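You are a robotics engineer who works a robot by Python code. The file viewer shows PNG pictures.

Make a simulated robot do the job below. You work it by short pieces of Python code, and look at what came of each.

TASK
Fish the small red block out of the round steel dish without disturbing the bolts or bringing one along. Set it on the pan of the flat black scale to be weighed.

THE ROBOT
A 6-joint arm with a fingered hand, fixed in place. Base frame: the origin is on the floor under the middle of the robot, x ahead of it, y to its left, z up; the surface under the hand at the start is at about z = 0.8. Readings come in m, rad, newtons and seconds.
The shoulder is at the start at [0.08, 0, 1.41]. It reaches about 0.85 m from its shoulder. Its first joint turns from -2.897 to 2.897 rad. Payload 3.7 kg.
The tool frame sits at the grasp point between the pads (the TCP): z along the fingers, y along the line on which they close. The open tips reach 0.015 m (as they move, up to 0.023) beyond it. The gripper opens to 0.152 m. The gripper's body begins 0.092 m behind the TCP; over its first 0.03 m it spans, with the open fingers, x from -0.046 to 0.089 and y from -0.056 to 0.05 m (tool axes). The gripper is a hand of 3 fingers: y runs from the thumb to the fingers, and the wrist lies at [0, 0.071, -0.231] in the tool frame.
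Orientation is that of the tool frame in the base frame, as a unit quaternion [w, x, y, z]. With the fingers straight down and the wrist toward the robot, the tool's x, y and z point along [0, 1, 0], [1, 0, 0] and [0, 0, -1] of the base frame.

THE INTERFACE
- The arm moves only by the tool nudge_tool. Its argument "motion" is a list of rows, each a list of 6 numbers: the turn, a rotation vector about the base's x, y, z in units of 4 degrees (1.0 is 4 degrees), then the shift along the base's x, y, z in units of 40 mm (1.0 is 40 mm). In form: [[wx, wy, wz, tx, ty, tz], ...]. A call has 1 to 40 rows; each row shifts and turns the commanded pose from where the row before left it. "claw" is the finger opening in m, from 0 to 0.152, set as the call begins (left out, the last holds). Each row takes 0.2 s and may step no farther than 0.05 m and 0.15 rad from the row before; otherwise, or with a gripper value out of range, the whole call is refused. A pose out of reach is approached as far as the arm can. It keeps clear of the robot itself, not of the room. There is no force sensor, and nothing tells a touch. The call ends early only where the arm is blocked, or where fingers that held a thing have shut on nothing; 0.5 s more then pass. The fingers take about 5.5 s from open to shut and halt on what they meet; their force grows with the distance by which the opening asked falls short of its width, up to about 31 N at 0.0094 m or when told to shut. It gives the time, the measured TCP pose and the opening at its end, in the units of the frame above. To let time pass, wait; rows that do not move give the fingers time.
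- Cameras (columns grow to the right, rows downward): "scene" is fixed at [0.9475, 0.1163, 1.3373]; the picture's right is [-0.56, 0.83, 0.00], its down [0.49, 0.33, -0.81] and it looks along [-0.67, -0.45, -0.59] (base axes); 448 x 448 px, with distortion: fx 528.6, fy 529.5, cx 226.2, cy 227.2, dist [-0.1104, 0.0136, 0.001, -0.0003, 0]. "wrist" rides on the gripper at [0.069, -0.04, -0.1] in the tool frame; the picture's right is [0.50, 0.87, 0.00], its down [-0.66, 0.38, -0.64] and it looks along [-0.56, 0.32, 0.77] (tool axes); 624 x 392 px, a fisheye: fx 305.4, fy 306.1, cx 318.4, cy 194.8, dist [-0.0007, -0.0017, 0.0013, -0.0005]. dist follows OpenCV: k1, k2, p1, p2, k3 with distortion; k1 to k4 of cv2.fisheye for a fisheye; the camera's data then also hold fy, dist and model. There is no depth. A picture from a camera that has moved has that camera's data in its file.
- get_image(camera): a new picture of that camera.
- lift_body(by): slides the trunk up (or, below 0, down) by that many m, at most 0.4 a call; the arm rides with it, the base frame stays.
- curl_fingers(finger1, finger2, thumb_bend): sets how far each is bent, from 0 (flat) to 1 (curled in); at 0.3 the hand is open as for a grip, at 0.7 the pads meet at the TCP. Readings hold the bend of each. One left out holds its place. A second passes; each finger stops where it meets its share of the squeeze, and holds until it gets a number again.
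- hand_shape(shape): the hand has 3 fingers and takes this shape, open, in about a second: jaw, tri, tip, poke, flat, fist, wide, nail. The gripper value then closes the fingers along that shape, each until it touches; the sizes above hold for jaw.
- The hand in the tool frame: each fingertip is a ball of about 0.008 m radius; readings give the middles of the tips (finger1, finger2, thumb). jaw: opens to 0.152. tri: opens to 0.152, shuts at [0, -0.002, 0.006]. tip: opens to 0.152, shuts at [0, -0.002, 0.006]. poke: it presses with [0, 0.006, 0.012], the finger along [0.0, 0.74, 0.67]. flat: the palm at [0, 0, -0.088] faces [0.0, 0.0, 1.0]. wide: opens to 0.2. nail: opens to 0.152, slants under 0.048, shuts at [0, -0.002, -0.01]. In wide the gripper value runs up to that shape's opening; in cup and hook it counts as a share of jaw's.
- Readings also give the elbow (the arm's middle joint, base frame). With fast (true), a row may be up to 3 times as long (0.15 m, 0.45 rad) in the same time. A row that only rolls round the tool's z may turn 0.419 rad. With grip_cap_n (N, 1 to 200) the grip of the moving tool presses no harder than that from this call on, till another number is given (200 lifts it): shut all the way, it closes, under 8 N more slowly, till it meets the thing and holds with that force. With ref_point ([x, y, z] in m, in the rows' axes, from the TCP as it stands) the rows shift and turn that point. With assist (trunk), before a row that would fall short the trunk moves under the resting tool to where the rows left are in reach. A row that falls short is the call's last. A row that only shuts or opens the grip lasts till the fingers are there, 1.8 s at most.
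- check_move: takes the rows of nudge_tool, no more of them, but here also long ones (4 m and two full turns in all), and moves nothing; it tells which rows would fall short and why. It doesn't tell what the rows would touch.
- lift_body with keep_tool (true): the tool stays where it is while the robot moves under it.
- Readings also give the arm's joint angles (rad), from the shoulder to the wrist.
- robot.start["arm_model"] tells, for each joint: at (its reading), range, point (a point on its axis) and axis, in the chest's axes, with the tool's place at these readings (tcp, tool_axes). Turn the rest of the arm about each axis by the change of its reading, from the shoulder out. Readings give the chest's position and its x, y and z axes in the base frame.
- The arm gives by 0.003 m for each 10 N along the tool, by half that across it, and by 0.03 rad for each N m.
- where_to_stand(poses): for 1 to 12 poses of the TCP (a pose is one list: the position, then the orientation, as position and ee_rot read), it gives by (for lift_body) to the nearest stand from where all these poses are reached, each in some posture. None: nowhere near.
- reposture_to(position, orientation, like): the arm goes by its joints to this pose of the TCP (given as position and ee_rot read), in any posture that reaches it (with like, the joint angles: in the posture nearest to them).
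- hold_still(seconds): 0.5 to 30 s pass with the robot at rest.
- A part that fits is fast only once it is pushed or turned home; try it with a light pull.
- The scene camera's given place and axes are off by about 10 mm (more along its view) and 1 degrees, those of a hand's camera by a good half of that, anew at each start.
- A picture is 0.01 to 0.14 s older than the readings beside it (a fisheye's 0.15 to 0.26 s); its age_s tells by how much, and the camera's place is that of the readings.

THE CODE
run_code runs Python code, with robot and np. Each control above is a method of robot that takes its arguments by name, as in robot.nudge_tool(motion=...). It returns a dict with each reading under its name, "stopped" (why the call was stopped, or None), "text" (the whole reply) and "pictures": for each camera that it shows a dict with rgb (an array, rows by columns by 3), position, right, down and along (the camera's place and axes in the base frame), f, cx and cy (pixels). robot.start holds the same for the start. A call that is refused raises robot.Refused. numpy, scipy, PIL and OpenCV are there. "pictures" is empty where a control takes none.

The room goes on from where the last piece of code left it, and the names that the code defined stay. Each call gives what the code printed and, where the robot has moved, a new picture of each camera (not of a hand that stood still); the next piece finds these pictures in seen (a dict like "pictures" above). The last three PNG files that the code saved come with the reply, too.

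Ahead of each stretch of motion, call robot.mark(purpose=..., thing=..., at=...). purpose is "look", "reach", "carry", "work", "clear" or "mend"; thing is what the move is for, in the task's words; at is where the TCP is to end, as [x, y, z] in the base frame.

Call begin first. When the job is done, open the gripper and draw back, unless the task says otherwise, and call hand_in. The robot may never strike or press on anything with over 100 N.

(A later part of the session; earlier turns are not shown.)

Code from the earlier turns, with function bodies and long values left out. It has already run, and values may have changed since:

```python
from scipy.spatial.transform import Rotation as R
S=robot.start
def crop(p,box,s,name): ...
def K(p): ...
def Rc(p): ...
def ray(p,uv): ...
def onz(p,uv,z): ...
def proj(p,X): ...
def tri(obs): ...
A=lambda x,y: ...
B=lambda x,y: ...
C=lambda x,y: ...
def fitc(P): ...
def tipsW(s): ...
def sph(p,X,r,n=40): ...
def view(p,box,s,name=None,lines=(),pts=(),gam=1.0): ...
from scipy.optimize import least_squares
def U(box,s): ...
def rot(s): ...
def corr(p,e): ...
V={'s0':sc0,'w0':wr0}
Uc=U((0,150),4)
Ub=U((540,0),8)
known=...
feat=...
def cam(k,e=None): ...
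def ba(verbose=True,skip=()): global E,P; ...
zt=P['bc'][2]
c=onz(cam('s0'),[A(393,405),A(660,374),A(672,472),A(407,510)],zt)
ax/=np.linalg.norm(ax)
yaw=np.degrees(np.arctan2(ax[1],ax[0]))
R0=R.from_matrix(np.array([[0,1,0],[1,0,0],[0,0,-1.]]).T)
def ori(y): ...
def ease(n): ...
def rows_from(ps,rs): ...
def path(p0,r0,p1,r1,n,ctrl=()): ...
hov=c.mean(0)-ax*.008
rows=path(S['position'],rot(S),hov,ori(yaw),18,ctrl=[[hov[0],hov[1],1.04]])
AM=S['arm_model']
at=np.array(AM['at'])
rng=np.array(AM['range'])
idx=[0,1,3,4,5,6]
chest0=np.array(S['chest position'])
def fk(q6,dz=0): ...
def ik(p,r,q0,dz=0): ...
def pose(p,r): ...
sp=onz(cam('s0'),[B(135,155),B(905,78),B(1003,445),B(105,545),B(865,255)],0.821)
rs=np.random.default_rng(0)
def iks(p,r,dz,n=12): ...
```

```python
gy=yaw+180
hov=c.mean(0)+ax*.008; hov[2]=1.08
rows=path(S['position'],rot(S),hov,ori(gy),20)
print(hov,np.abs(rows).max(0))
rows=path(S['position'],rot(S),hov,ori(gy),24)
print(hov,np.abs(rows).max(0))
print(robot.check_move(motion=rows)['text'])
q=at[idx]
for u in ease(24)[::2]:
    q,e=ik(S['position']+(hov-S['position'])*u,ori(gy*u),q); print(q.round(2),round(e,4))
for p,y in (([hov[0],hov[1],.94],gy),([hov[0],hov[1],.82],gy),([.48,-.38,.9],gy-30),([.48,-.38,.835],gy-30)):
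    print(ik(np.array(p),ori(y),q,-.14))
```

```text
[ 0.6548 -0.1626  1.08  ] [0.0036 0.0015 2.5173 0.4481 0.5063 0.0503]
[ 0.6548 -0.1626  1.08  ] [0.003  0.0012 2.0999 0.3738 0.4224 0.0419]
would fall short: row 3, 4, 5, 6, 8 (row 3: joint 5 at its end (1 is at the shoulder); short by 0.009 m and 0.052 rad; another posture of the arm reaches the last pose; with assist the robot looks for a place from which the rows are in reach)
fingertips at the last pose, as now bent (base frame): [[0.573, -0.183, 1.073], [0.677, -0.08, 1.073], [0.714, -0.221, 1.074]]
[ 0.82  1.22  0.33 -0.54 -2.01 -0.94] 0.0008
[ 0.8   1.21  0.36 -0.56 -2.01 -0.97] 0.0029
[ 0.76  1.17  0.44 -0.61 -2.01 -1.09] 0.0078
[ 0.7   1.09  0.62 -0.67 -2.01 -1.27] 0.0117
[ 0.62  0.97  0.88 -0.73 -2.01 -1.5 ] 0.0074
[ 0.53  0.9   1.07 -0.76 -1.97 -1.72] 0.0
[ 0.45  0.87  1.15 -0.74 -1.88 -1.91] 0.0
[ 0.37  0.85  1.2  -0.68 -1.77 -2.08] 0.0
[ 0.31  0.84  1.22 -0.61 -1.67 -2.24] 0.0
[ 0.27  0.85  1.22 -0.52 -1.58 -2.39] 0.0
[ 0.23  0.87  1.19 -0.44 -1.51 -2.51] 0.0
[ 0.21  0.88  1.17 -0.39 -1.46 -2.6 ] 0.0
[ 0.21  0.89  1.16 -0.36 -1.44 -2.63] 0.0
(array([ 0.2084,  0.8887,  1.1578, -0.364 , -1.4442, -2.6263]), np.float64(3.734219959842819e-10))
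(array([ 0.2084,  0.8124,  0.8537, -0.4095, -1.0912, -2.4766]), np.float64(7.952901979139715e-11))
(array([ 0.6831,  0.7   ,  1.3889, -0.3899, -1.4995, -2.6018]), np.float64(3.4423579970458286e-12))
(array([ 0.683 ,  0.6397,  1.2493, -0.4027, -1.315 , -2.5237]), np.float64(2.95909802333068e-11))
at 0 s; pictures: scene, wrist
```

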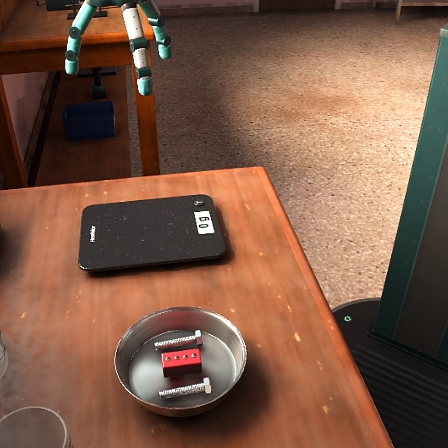

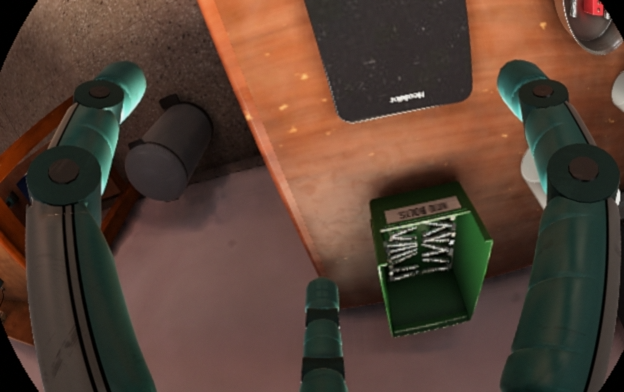

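```python
hov[2]=1.07
qe,_=ik(hov,ori(gy),q)
q0=at[idx].copy()
for u in ease(24)[::3]:
    p,r=fk(q0+(qe-q0)*u); print(p,np.degrees(np.arccos(-r.as_matrix()[2,2])).round(1))
# straight line for the TCP, orientation from the joint blend
n=24;s=ease(n)
ps=[S['position']+(hov-S['position'])*u for u in s]; rr=[fk(q0+(qe-q0)*u)[1] for u in s]; rr[0]=rot(S)
qq=q0
for p,r in list(zip(ps,rr))[::2]:
    qq,e=ik(p,r,qq);print(qq.round(2),round(e,4))
rows=rows_from(ps,rr);print(np.abs(rows).max(0),np.linalg.norm(np.array(rows)[:,:3],axis=1).max()*np.radians(4))
print(robot.check_move(motion=rows)['text'])
```

```text
[ 0.4157 -0.434   1.0526] 0.0
[ 0.4342 -0.4244  1.0508] 2.2
[ 0.479  -0.396   1.0481] 7.3
[ 0.5315 -0.3503  1.0475] 12.1
[ 0.5769 -0.2955  1.0496] 14.0
[ 0.6103 -0.243   1.054 ] 12.1
[ 0.6338 -0.2009  1.0602] 7.2
[ 0.6491 -0.1729  1.0668] 2.2
[ 0.6548 -0.1626  1.07  ] 0.0
[ 0.82  1.22  0.33 -0.54 -2.01 -0.94] 0.0011
[ 0.81  1.2   0.36 -0.55 -2.01 -0.98] 0.0034
[ 0.79  1.16  0.47 -0.55 -2.01 -1.1 ] 0.0091
[ 0.75  1.08  0.65 -0.55 -2.01 -1.29] 0.0128
[ 0.7   0.98  0.88 -0.54 -2.01 -1.52] 0.0088
[ 0.63  0.92  1.06 -0.52 -1.98 -1.73] 0.0
[ 0.56  0.9   1.11 -0.47 -1.89 -1.91] 0.0
[ 0.47  0.89  1.13 -0.44 -1.79 -2.09] 0.0
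[ 0.39  0.89  1.14 -0.41 -1.68 -2.26] 0.0
[ 0.32  0.88  1.15 -0.39 -1.58 -2.4 ] 0.0
[ 0.26  0.88  1.15 -0.37 -1.5  -2.51] 0.0
[ 0.22  0.88  1.14 -0.37 -1.44 -2.59] 0.0
[ 0.21  0.88  1.14 -0.37 -1.42 -2.62] 0.0
[0.4409 0.3919 2.1537 0.3738 0.4224 0.0263] 0.15133424113064828
would fall short: row 3, 4, 5, 6, 7, 8, 9, 10 (row 3: joint 5 at its end (1 is at the shoulder); short by 0.009 m and 0.052 rad; another posture of the arm reaches the last pose; with assist the robot looks for a place from which the rows are in reach)
fingertips at the last pose, as now bent (base frame): [[0.573, -0.183, 1.063], [0.677, -0.08, 1.063], [0.714, -0.221, 1.064]]
at 0 s; pictures: scene, wrist
```

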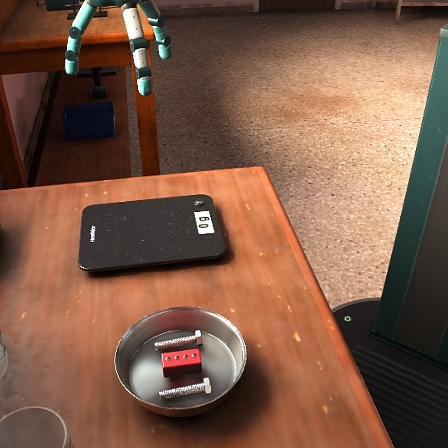

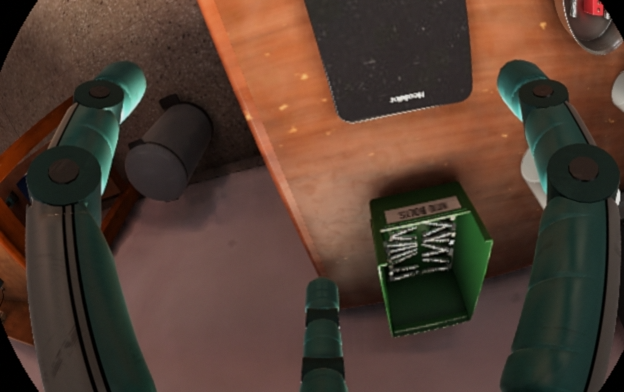

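```python
n=26;s=ease(n)
fr=[fk(q0+(qe-q0)*u) for u in s]; ps=[f[0] for f in fr]; rr=[f[1] for f in fr]; ps[0]=np.array(S['position']); rr[0]=rot(S)
rows=rows_from(ps,rr);print(np.linalg.norm(np.array(rows)[:,:3],axis=1).max()*np.radians(4))
t=robot.check_move(motion=rows)['text'];print(t)
if 'would fall short' not in t:
    robot.mark(purpose='reach',thing='small red block',at=[float(hov[0]),float(hov[1]),0.825])
    r1=robot.nudge_tool(motion=rows,claw=0.046);print(r1['text'])
```

```text
0.13974057557933575
every row is in reach
fingertips at the last pose, as now bent (base frame): [[0.573, -0.184, 1.064], [0.677, -0.081, 1.064], [0.714, -0.222, 1.064]]
clock: 5.5
position: [0.6537, -0.1615, 1.0698]
ee_rot: [0.0, -0.379, 0.925, -0.003]
gripper_width: 0.0461
shape: jaw
bend: [0.58, 0.58, 0.58]
fingertips: [[0.0272, 0.0151, 0.0063], [-0.0273, 0.0143, 0.0055], [-0.0001, -0.0314, 0.0061]]
joint angles: [0.206, 0.874, 0.0, 1.148, -0.372, -1.417, -2.615]
elbow: [0.3596, -0.0559, 1.218]
joints allow a turn about the tool's z of: [0.873, -0.349]
trunk travel left (down, up): [-0.77, 0.07]
chest position: [0.001, -0.0014, 1.4092]
chest axes: [[1.0, 0.0, -0.0001], [0.0, 1.0, 0.0], [0.0001, 0.0, 1.0]]
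at 6 s; pictures: scene, wrist
```

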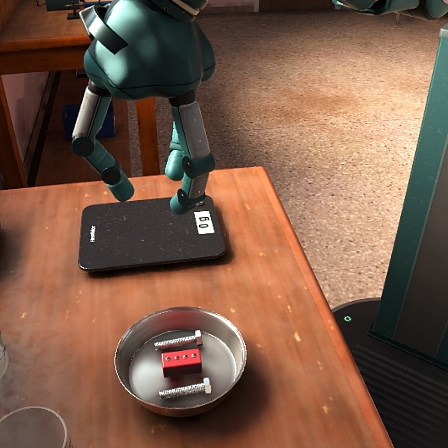

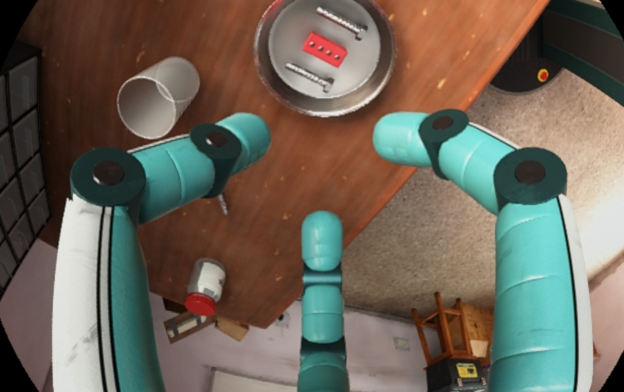

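```python
V['s1']=seen['scene'];V['w1']=seen['wrist'];T1=tipsW(r1)
view(V['w1'],(245,0,405,125),8,'a.png')
view(V['s1'],(60,100,230,230),7,'b.png',[sph(cam('s1'),X,.0095) for X in T1])
view(V['w1'],(180,90,480,300),4,'c.png',[sph(cam('w1'),X,.0095) for X in T1])
```

```text
at 6 s; pictures: a.png, b.png, c.png
```

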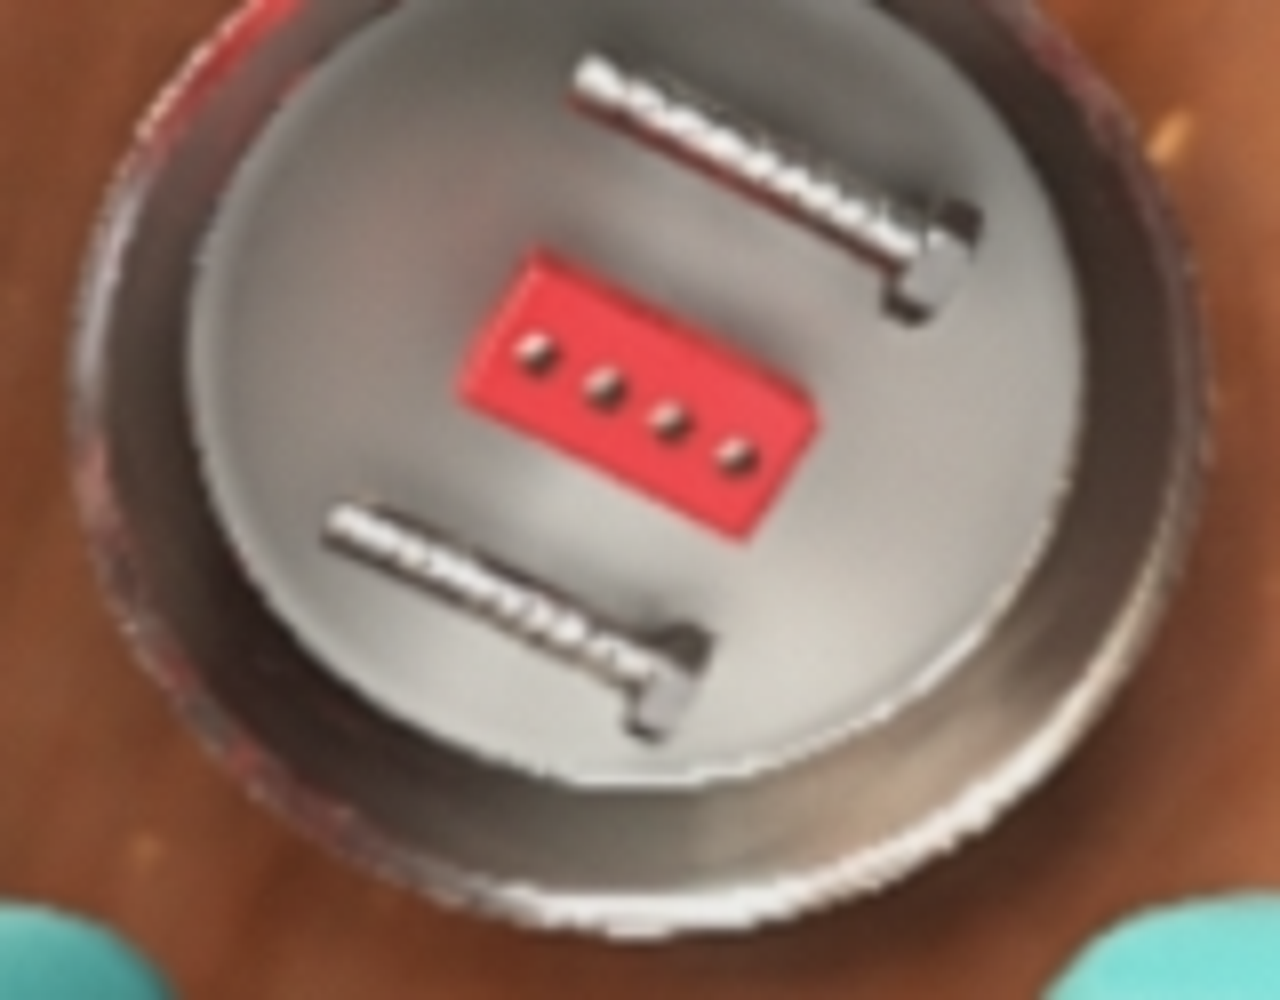

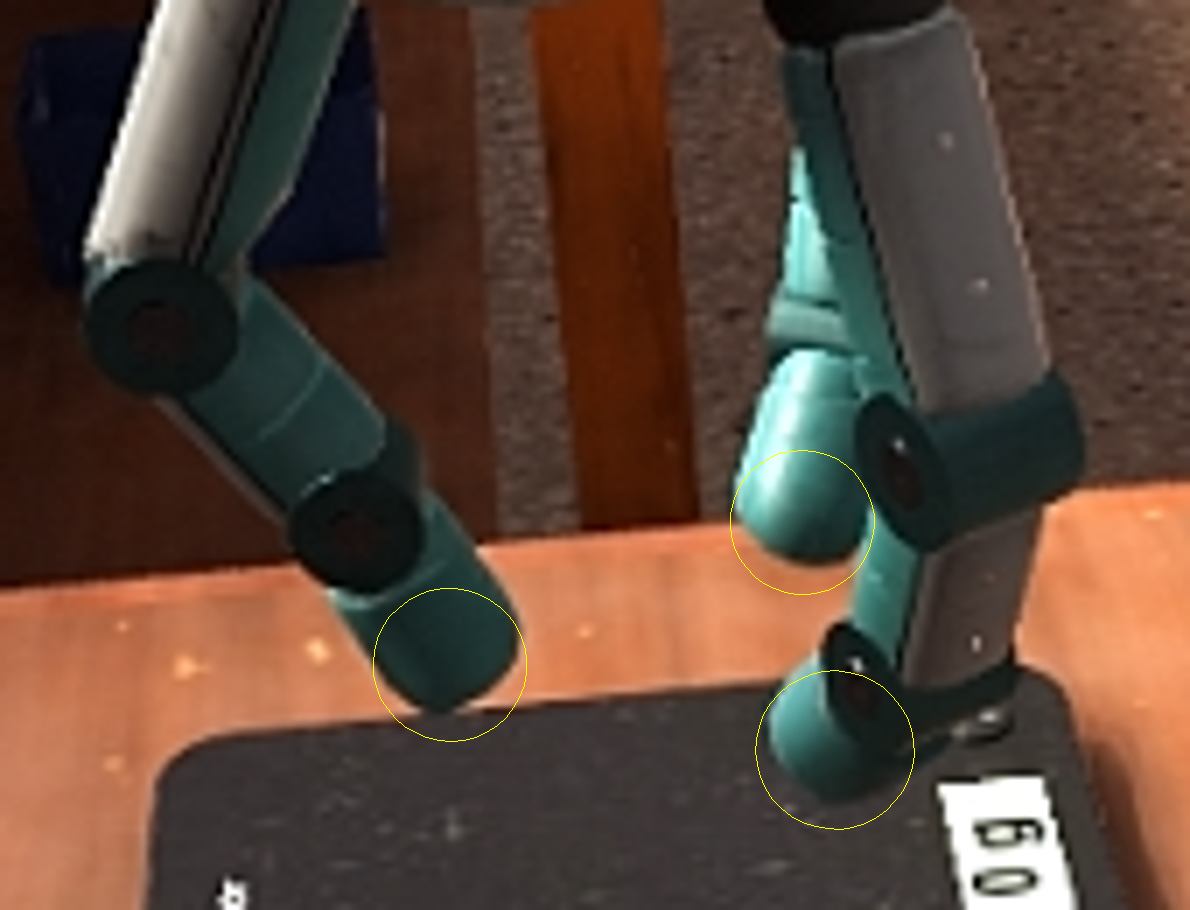

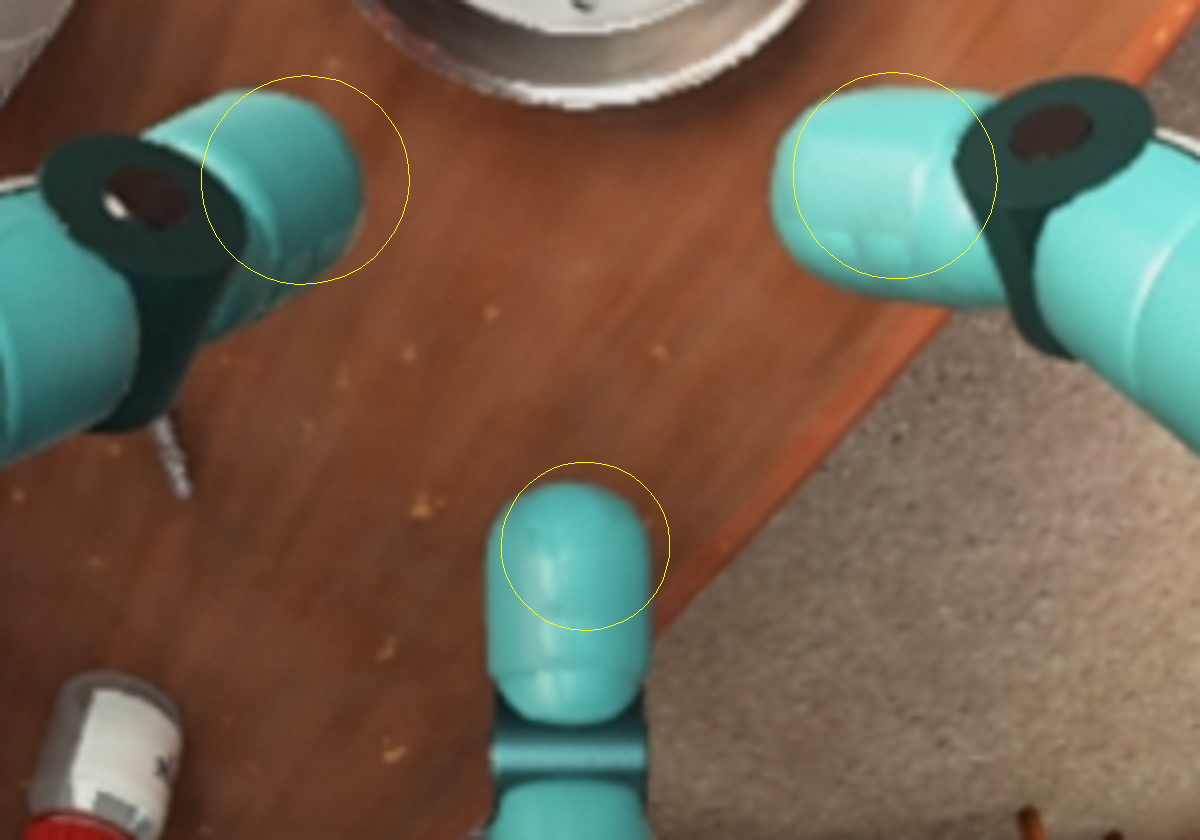

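```python
W1=U((245,0),8)
hs=[(440,447),(501,438),(562,431),(623,423)]; hw=[(538,355),(605,388),(670,422),(737,455)]
feat['h1'].append(('w1',W1(*hw[0])))
for i in (1,2,3): feat['h%d'%(i+1)]=[('s0',A(*hs[i])),('w1',W1(*hw[i]))]
feat['bc'].append(('w1',W1(452,397)))
feat['bc3']=[('s0',A(674,473)),('w1',W1(743,547))]
feat['t7']=[('s0',A(892,105)),('w1',W1(1168,140))]
Us=U((60,100),7);Uw=U((180,90),4)
known=[(k,X,uv,s*2.5) for k,X,uv,s in known[:6]]+[('s1',T1[0],Us(806,500),3),('s1',T1[1],Us(836,738),3),('s1',T1[2],Us(447,640),3),
   ('w1',T1[0],Uw(860,188),6),('w1',T1[1],Uw(570,555),6),('w1',T1[2],Uw(275,185),6)]
ba()
sp_s=[(1187,745),(1158,633),(1118,586),(1045,415),(1106,405),(1298,1036),(988,225),(375,683),(270,655),(612,1120),(1276,855),(1221,551),(93,660),(234,1046),(1035,780)]
pp=[proj(cam('w1'),onz(cam('s0'),Uc(*q),P['t7'][2])) for q in sp_s]
for a,b in zip(sp_s,pp):print(a,b.round(1))
view(V['w1'],(100,0,560,240),3,'a.png',pts=pp)
```

```text
E [ 0.0008  0.0144  0.0178 -0.0158 -0.0188 -0.0048 -0.0011  0.0023  0.0129
  0.0003 -0.0015  0.0097] 
sd [0.0035 0.004  0.0076 0.0071 0.0047 0.0053 0.0014 0.0013 0.0018 0.0051
 0.0062 0.004 ]
s0 [ 0.2 -1.1]; s0 [ 0.5 -0.6]; s0 [-0.7 -0.8]; w0 [-4.5  0.1]; w0 [-4.5 -3.3]; w0 [-0.5  4.1]; s1 [-0.5  0.6]; s1 [-0.1 -1.4]; s1 [0.8 1. ]; w1 [ 3.2 -2.5]; w1 [ 0.4 -3. ]; w1 [ 4.1 -0. ]; 
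logo [ 0.5321 -0.4309  0.8204] [0.0015 0.0018 0.0038] [('s0', [-0.0, -0.0]), ('w0', [-0.0, -0.0])]
bc [ 0.6756 -0.164   0.8374] [0.0017 0.0013 0.0036] [('s0', [-0.2, -0.1]), ('w0', [-0.0, -0.5]), ('w1', [-0.3, 0.0])]
bc2 [ 0.6603 -0.1798  0.8372] [0.0017 0.0014 0.0035] [('s0', [-0.1, -0.0]), ('w0', [0.0, -0.1])]
h1 [ 0.6628 -0.1667  0.8381] [0.0015 0.0013 0.0036] [('s0', [0.5, 0.0]), ('w0', [0.0, 0.4]), ('w1', [-0.0, -0.2])]
t1 [ 0.4429 -0.5456  0.8011] [0.0016 0.0036 0.005 ] [('s0', [0.0, 0.0]), ('w0', [0.0, 0.0])]
t2 [ 0.4179 -0.5223  0.8007] [0.0016 0.0033 0.0052] [('s0', [0.2, 0.1]), ('w0', [0.0, 0.1])]
t3 [ 0.5496 -0.526   0.8024] [0.002  0.003  0.0043] [('s0', [-0.1, -0.1]), ('w0', [-0.0, -0.1])]
t4 [ 0.3719 -0.4715  0.8009] [0.0016 0.0026 0.0053] [('s0', [0.3, 0.0]), ('w0', [0.0, 0.2])]
t5 [ 0.7    -0.3936  0.805 ] [0.0028 0.002  0.0039] [('s0', [0.2, 0.1]), ('w0', [-0.0, 0.2])]
t6 [ 0.4837 -0.5278  0.8018] [0.0017 0.0031 0.0046] [('s0', [-0.2, -0.1]), ('w0', [-0.0, -0.2])]
h2 [ 0.6558 -0.1599  0.8383] [0.0015 0.0013 0.0038] [('s0', [0.2, -0.1]), ('w1', [-0.2, -0.1])]
h3 [ 0.6488 -0.153   0.8379] [0.0014 0.0014 0.0038] [('s0', [0.1, -0.0]), ('w1', [-0.1, -0.1])]
h4 [ 0.6415 -0.1461  0.8374] [0.0014 0.0014 0.0038] [('s0', [0.1, -0.0]), ('w1', [-0.1, -0.1])]
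bc3 [ 0.6442 -0.1332  0.8367] [0.0015 0.0015 0.0038] [('s0', [0.4, -0.1]), ('w1', [-0.4, -0.2])]
t7 [ 0.5742 -0.1747  0.8369] [0.002  0.0012 0.0042] [('s0', [-23.6, 0.7]), ('w1', [1.9, 0.6])]
(1187, 745) [428.6 106.4]
(1158, 633) [454.1  78.1]
(1118, 586) [461.3  59.8]
(1045, 415) [501.7   0.9]
(1106, 405) [514.7  12.9]
(1298, 1036) [380.5 167.7]
(988, 225) [552.  -63.7]
(375, 683) [272.  -55.5]
(270, 655) [250.6 -82.1]
(612, 1120) [256.8 100.7]
(1276, 855) [414.9 138.9]
(1221, 551) [487.  72.]
(93, 660) [ 205.2 -103.6]
(234, 1046) [192.4  38.5]
(1035, 780) [395.3  89. ]
at 6 s; pictures: a.png
```

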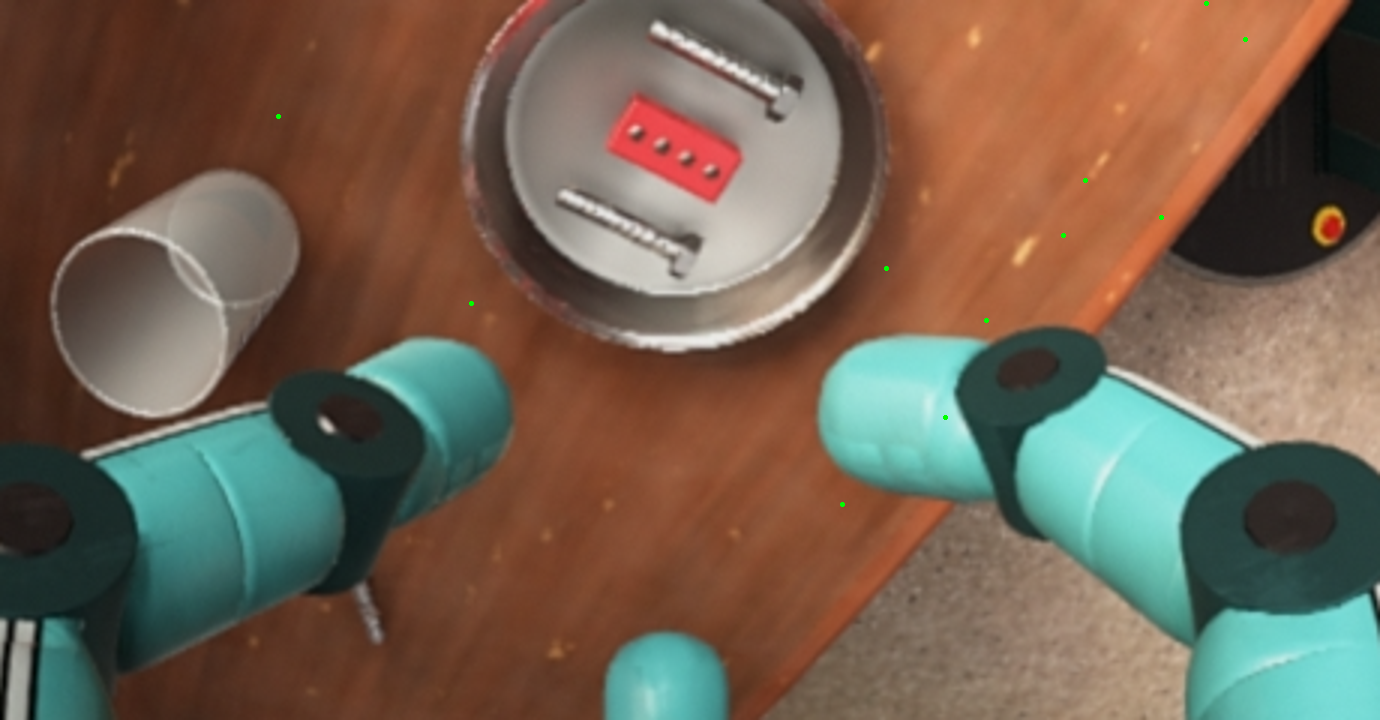

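```python
W=U((100,0),3)
feat['t7']=[('s0',A(892,105)),('w1',W(974,37))]
for i,(a,b) in enumerate([((1187,745),(1024,250)),((1158,633),(1098,164)),((1118,586),(1120,108)),((1221,551),(1196,148))]):
    feat['t%d'%(i+8)]=[('s0',Uc(*a)),('w1',W(*b))]
feat['b1tip']=[('s0',A(351,362)),('w1',W1(580,77))]
feat['b2tip']=[('s0',A(382,701)),('w1',W1(330,519))]
feat['b1head']=[('s0',A(652,268)),('w1',W1(935,272))]
feat['b2head']=[('s0',A(712,603)),('w1',W1(667,702))]
ba()
cs,cw=cam('s0'),cam('w1')
fs=[A(185,455),A(290,325),A(490,246),A(760,290),A(880,420),A(915,540)]
fw=[W1(*q) for q in [(188,350),(240,150),(370,10),(900,15),(1030,170),(1083,380),(1030,580),(850,730),(630,788),(400,715),(240,550)]]
for z in np.arange(.80,.83,.005): print(round(z,3),fitc(onz(cs,fs,z)),fitc(onz(cw,fw,z)))
rs_=[A(*q) for q in [(68,460),(140,280),(300,150),(550,85),(800,140),(930,265),(988,420),(910,610),(750,740),(520,797),(300,762),(130,620)]]
rw=[W1(*q) for q in [(85,380),(150,130),(240,30),(1050,40),(1200,380),(1130,660),(930,840),(630,920),(350,840),(140,620)]]
for z in np.arange(.84,.87,.005): print(round(z,3),fitc(onz(cs,rs_,z)),fitc(onz(cw,rw,z)))
for z in np.arange(.805,.83,.004): print(z,onz(cs,[A(416,578),A(680,540)],z)[:,:2].ravel(),onz(cam('w0'),Ub(352,92),z))
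```

```text
E [ 0.0006  0.0147  0.0158 -0.015  -0.0176 -0.0065 -0.0012  0.0022  0.0134
  0.0009 -0.0011  0.0087] 
sd [0.0034 0.0038 0.0065 0.0068 0.0042 0.0046 0.0014 0.0012 0.0016 0.005
 0.006  0.0037]
s0 [ 0.3 -0.7]; s0 [ 0.7 -0.3]; s0 [-0.7 -0.2]; w0 [-3.7  0.4]; w0 [-4.6 -2.8]; w0 [-1.  4.]; s1 [-0.6  0.8]; s1 [-0.2 -1.4]; s1 [0.9 1. ]; w1 [ 3.7 -2.2]; w1 [ 0.5 -2.5]; w1 [4.  0.2]; 
logo [ 0.5318 -0.4308  0.8201] [0.0015 0.0017 0.0036] [('s0', [-0.1, -0.0]), ('w0', [-0.0, -0.0])]
bc [ 0.6755 -0.1638  0.8366] [0.0016 0.0013 0.0033] [('s0', [-0.4, -0.1]), ('w0', [-0.0, -0.4]), ('w1', [-0.0, 0.2])]
bc2 [ 0.66   -0.1794  0.8365] [0.0017 0.0014 0.0032] [('s0', [-0.1, -0.0]), ('w0', [0.0, -0.1])]
h1 [ 0.6627 -0.1665  0.8373] [0.0015 0.0012 0.0032] [('s0', [0.2, 0.1]), ('w0', [0.0, 0.5]), ('w1', [0.2, -0.0])]
t1 [ 0.4427 -0.5453  0.8012] [0.0016 0.0035 0.0049] [('s0', [0.0, 0.0]), ('w0', [0.0, 0.0])]
t2 [ 0.4177 -0.5221  0.801 ] [0.0015 0.0032 0.005 ] [('s0', [0.1, 0.0]), ('w0', [0.0, 0.1])]
t3 [ 0.5495 -0.5258  0.8021] [0.002  0.0029 0.0041] [('s0', [-0.1, -0.1]), ('w0', [-0.0, -0.1])]
t4 [ 0.3718 -0.4713  0.8012] [0.0016 0.0025 0.0051] [('s0', [0.1, 0.0]), ('w0', [0.0, 0.1])]
t5 [ 0.7    -0.3935  0.8043] [0.0026 0.002  0.0035] [('s0', [0.2, 0.1]), ('w0', [-0.0, 0.3])]
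t6 [ 0.4836 -0.5276  0.8018] [0.0016 0.0031 0.0045] [('s0', [-0.2, -0.1]), ('w0', [-0.0, -0.2])]
h2 [ 0.6558 -0.1597  0.8376] [0.0015 0.0013 0.0035] [('s0', [-0.1, 0.0]), ('w1', [0.1, 0.0])]
h3 [ 0.6487 -0.1527  0.8372] [0.0014 0.0013 0.0035] [('s0', [-0.2, 0.0]), ('w1', [0.1, 0.1])]
h4 [ 0.6414 -0.1458  0.8366] [0.0014 0.0013 0.0035] [('s0', [-0.2, 0.1]), ('w1', [0.2, 0.1])]
bc3 [ 0.6441 -0.1329  0.8359] [0.0014 0.0015 0.0035] [('s0', [0.1, -0.0]), ('w1', [-0.1, -0.0])]
t7 [ 0.5283 -0.1697  0.802 ] [0.0013 0.0011 0.0044] [('s0', [-0.2, 0.1]), ('w1', [0.1, 0.1])]
t8 [ 0.5193 -0.0754  0.8013] [0.0015 0.002  0.0044] [('s0', [0.0, -0.0]), ('w1', [-0.1, -0.0])]
t9 [ 0.4805 -0.1084  0.8003] [0.0017 0.0016 0.0045] [('s0', [-0.2, 0.1]), ('w1', [0.2, 0.1])]
t10 [ 0.4674 -0.1317  0.7993] [0.0018 0.0014 0.0046] [('s0', [-0.1, 0.1]), ('w1', [0.1, 0.0])]
t11 [ 0.4312 -0.1102  0.7995] [0.0022 0.0017 0.0047] [('s0', [0.1, -0.1]), ('w1', [-0.1, -0.0])]
b1tip [ 0.6481 -0.2001  0.822 ] [0.0014 0.0011 0.0038] [('s0', [0.3, -0.0]), ('w1', [-0.2, -0.1])]
b2tip [ 0.6989 -0.1495  0.8235] [0.002  0.0015 0.0036] [('s0', [0.3, -0.1]), ('w1', [-0.3, -0.1])]
b1head [ 0.6098 -0.1639  0.8341] [0.0012 0.0012 0.0037] [('s0', [-0.1, 0.0]), ('w1', [0.1, 0.0])]
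b2head [ 0.6602 -0.1131  0.8343] [0.0016 0.0017 0.0035] [('s0', [0.3, -0.1]), ('w1', [-0.3, -0.1])]
0.8 (array([ 0.644 , -0.1647]), np.float64(0.06483203993499077), np.float64(0.0006076002187264998)) (array([ 0.6528, -0.1526]), np.float64(0.06610136201605872), np.float64(0.00076057640588892))
0.805 (array([ 0.6469, -0.162 ]), np.float64(0.06420392910223792), np.float64(0.0006017136188332474)) (array([ 0.6526, -0.1536]), np.float64(0.06518720787087454), np.float64(0.0007500579528197592))
0.81 (array([ 0.6499, -0.1593]), np.float64(0.06357581826949041), np.float64(0.0005958270189399664)) (array([ 0.6524, -0.1547]), np.float64(0.06427305372569028), np.float64(0.0007395394997505727))
0.815 (array([ 0.6528, -0.1566]), np.float64(0.06294770743674026), np.float64(0.0005899404190466665)) (array([ 0.6521, -0.1558]), np.float64(0.06335889958050266), np.float64(0.0007290210466813945))
0.82 (array([ 0.6557, -0.1539]), np.float64(0.062319596603995886), np.float64(0.000584053819153383)) (array([ 0.6519, -0.1568]), np.float64(0.06244474543531505), np.float64(0.0007185025936122441))
0.825 (array([ 0.6586, -0.1512]), np.float64(0.06169148577124122), np.float64(0.0005781672192601383)) (array([ 0.6517, -0.1579]), np.float64(0.06153059129013271), np.float64(0.0007079841405430694))
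0.84 (array([ 0.6498, -0.1582]), np.float64(0.07416649396899265), np.float64(0.0006740320976813514)) (array([ 0.6519, -0.1549]), np.float64(0.07381955813134589), np.float64(0.00048537614331497993))
0.845 (array([ 0.6529, -0.1553]), np.float64(0.07338757747255535), np.float64(0.0006669532310407511)) (array([ 0.6517, -0.156 ]), np.float64(0.07267166558268763), np.float64(0.00047782855467708835))
0.85 (array([ 0.656 , -0.1524]), np.float64(0.07260866097612596), np.float64(0.0006598743644001536)) (array([ 0.6515, -0.1572]), np.float64(0.07152377303403754), np.float64(0.0004702809660391966))
0.855 (array([ 0.6591, -0.1496]), np.float64(0.07182974447969413), np.float64(0.0006527954977595419)) (array([ 0.6512, -0.1583]), np.float64(0.07037588048537813), np.float64(0.00046273337740130433))
0.86 (array([ 0.6621, -0.1467]), np.float64(0.07105082798326749), np.float64(0.0006457166311189139)) (array([ 0.651 , -0.1595]), np.float64(0.0692279879367261), np.float64(0.00045518578876341346))
0.865 (array([ 0.6652, -0.1438]), np.float64(0.07027191148683404), np.float64(0.000638637764478331)) (array([ 0.6508, -0.1606]), np.float64(0.06808009538806278), np.float64(0.0004476382001255183))
0.87 (array([ 0.6683, -0.141 ]), np.float64(0.06949299499040255), np.float64(0.0006315588978377133)) (array([ 0.6506, -0.1618]), np.float64(0.06693220283941252), np.float64(0.00044009061148762515))
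0.805 [ 0.6677 -0.1711  0.6358 -0.1394] [ 0.6719 -0.1706  0.805 ]
0.809 [ 0.6699 -0.1689  0.6382 -0.1374] [ 0.6685 -0.173   0.809 ]
0.8130000000000001 [ 0.6721 -0.1666  0.6406 -0.1354] [ 0.665  -0.1754  0.813 ]
0.8170000000000001 [ 0.6742 -0.1644  0.643  -0.1334] [ 0.6616 -0.1777  0.817 ]
0.8210000000000001 [ 0.6764 -0.1622  0.6454 -0.1314] [ 0.6582 -0.1801  0.821 ]
0.8250000000000001 [ 0.6785 -0.1599  0.6478 -0.1295] [ 0.6547 -0.1825  0.825 ]
0.8290000000000001 [ 0.6807 -0.1577  0.6503 -0.1275] [ 0.6513 -0.1849  0.829 ]
at 6 s; pictures: none, as the robot has not moved
```

```python
for p,y in (([.658,-.162,.835],gy),([.48,-.38,.98],gy-25),([.48,-.38,.835],gy-25)):
    print(ik(np.array(p),ori(y),qe,-.18))
robot.mark(purpose='reach',thing='small red block',at=[0.658,-0.162,0.837])
r2=robot.lift_body(by=-0.18);print(r2['text'])
```

```text
(array([ 0.2062,  0.8394,  1.0075, -0.3816, -1.2589, -2.5498]), np.float64(3.332775579262424e-10))
(array([ 0.6936,  0.8837,  1.5204, -0.3394, -1.767 , -2.7855]), np.float64(3.2180304082656253e-12))
(array([ 0.6936,  0.6621,  1.363 , -0.3373, -1.4091, -2.6603]), np.float64(7.838265631492182e-12))
clock: 8.3
position: [0.6559, -0.1625, 0.891]
ee_rot: [0.001, -0.379, 0.926, -0.003]
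gripper_width: 0.0461
shape: jaw
bend: [0.58, 0.58, 0.58]
fingertips: [[0.0272, 0.0151, 0.0063], [-0.0273, 0.0143, 0.0055], [-0.0001, -0.0314, 0.0061]]
joint angles: [0.208, 0.878, 0.0, 1.141, -0.372, -1.415, -2.613]
elbow: [0.357, -0.0593, 1.0384]
trunk travel left (down, up): [-0.59, 0.25]
chest position: [-0.0006, -0.0006, 1.231]
chest axes: [[1.0, 0.0, 0.0002], [0.0, 1.0, 0.0], [-0.0002, 0.0, 1.0]]
at 8 s; pictures: scene, wrist
```

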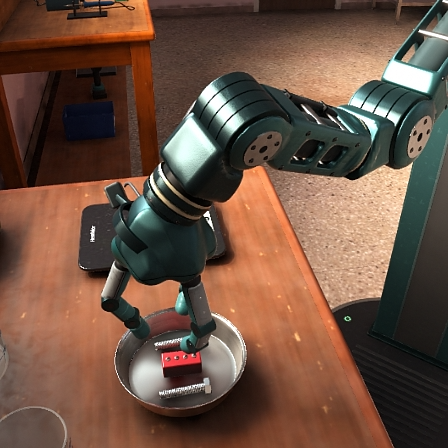

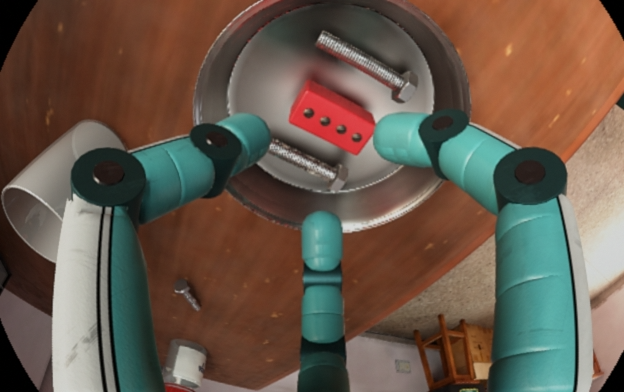

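```python
V['s2']=seen['scene'];V['w2']=seen['wrist'];T2=tipsW(r2)
view(V['w2'],(255,20,435,200),7,'a.png',pts=[proj(cam('w2'),X) for X in P.values()])
view(V['s2'],(90,270,255,425),7,'b.png',[sph(cam('s2'),X,.008) for X in T2])
view(V['w2'],(424,0,624,200),5,'c.png',pts=[proj(cam('w2'),X) for X in P.values()])
```

```text
at 8 s; pictures: a.png, b.png, c.png
```

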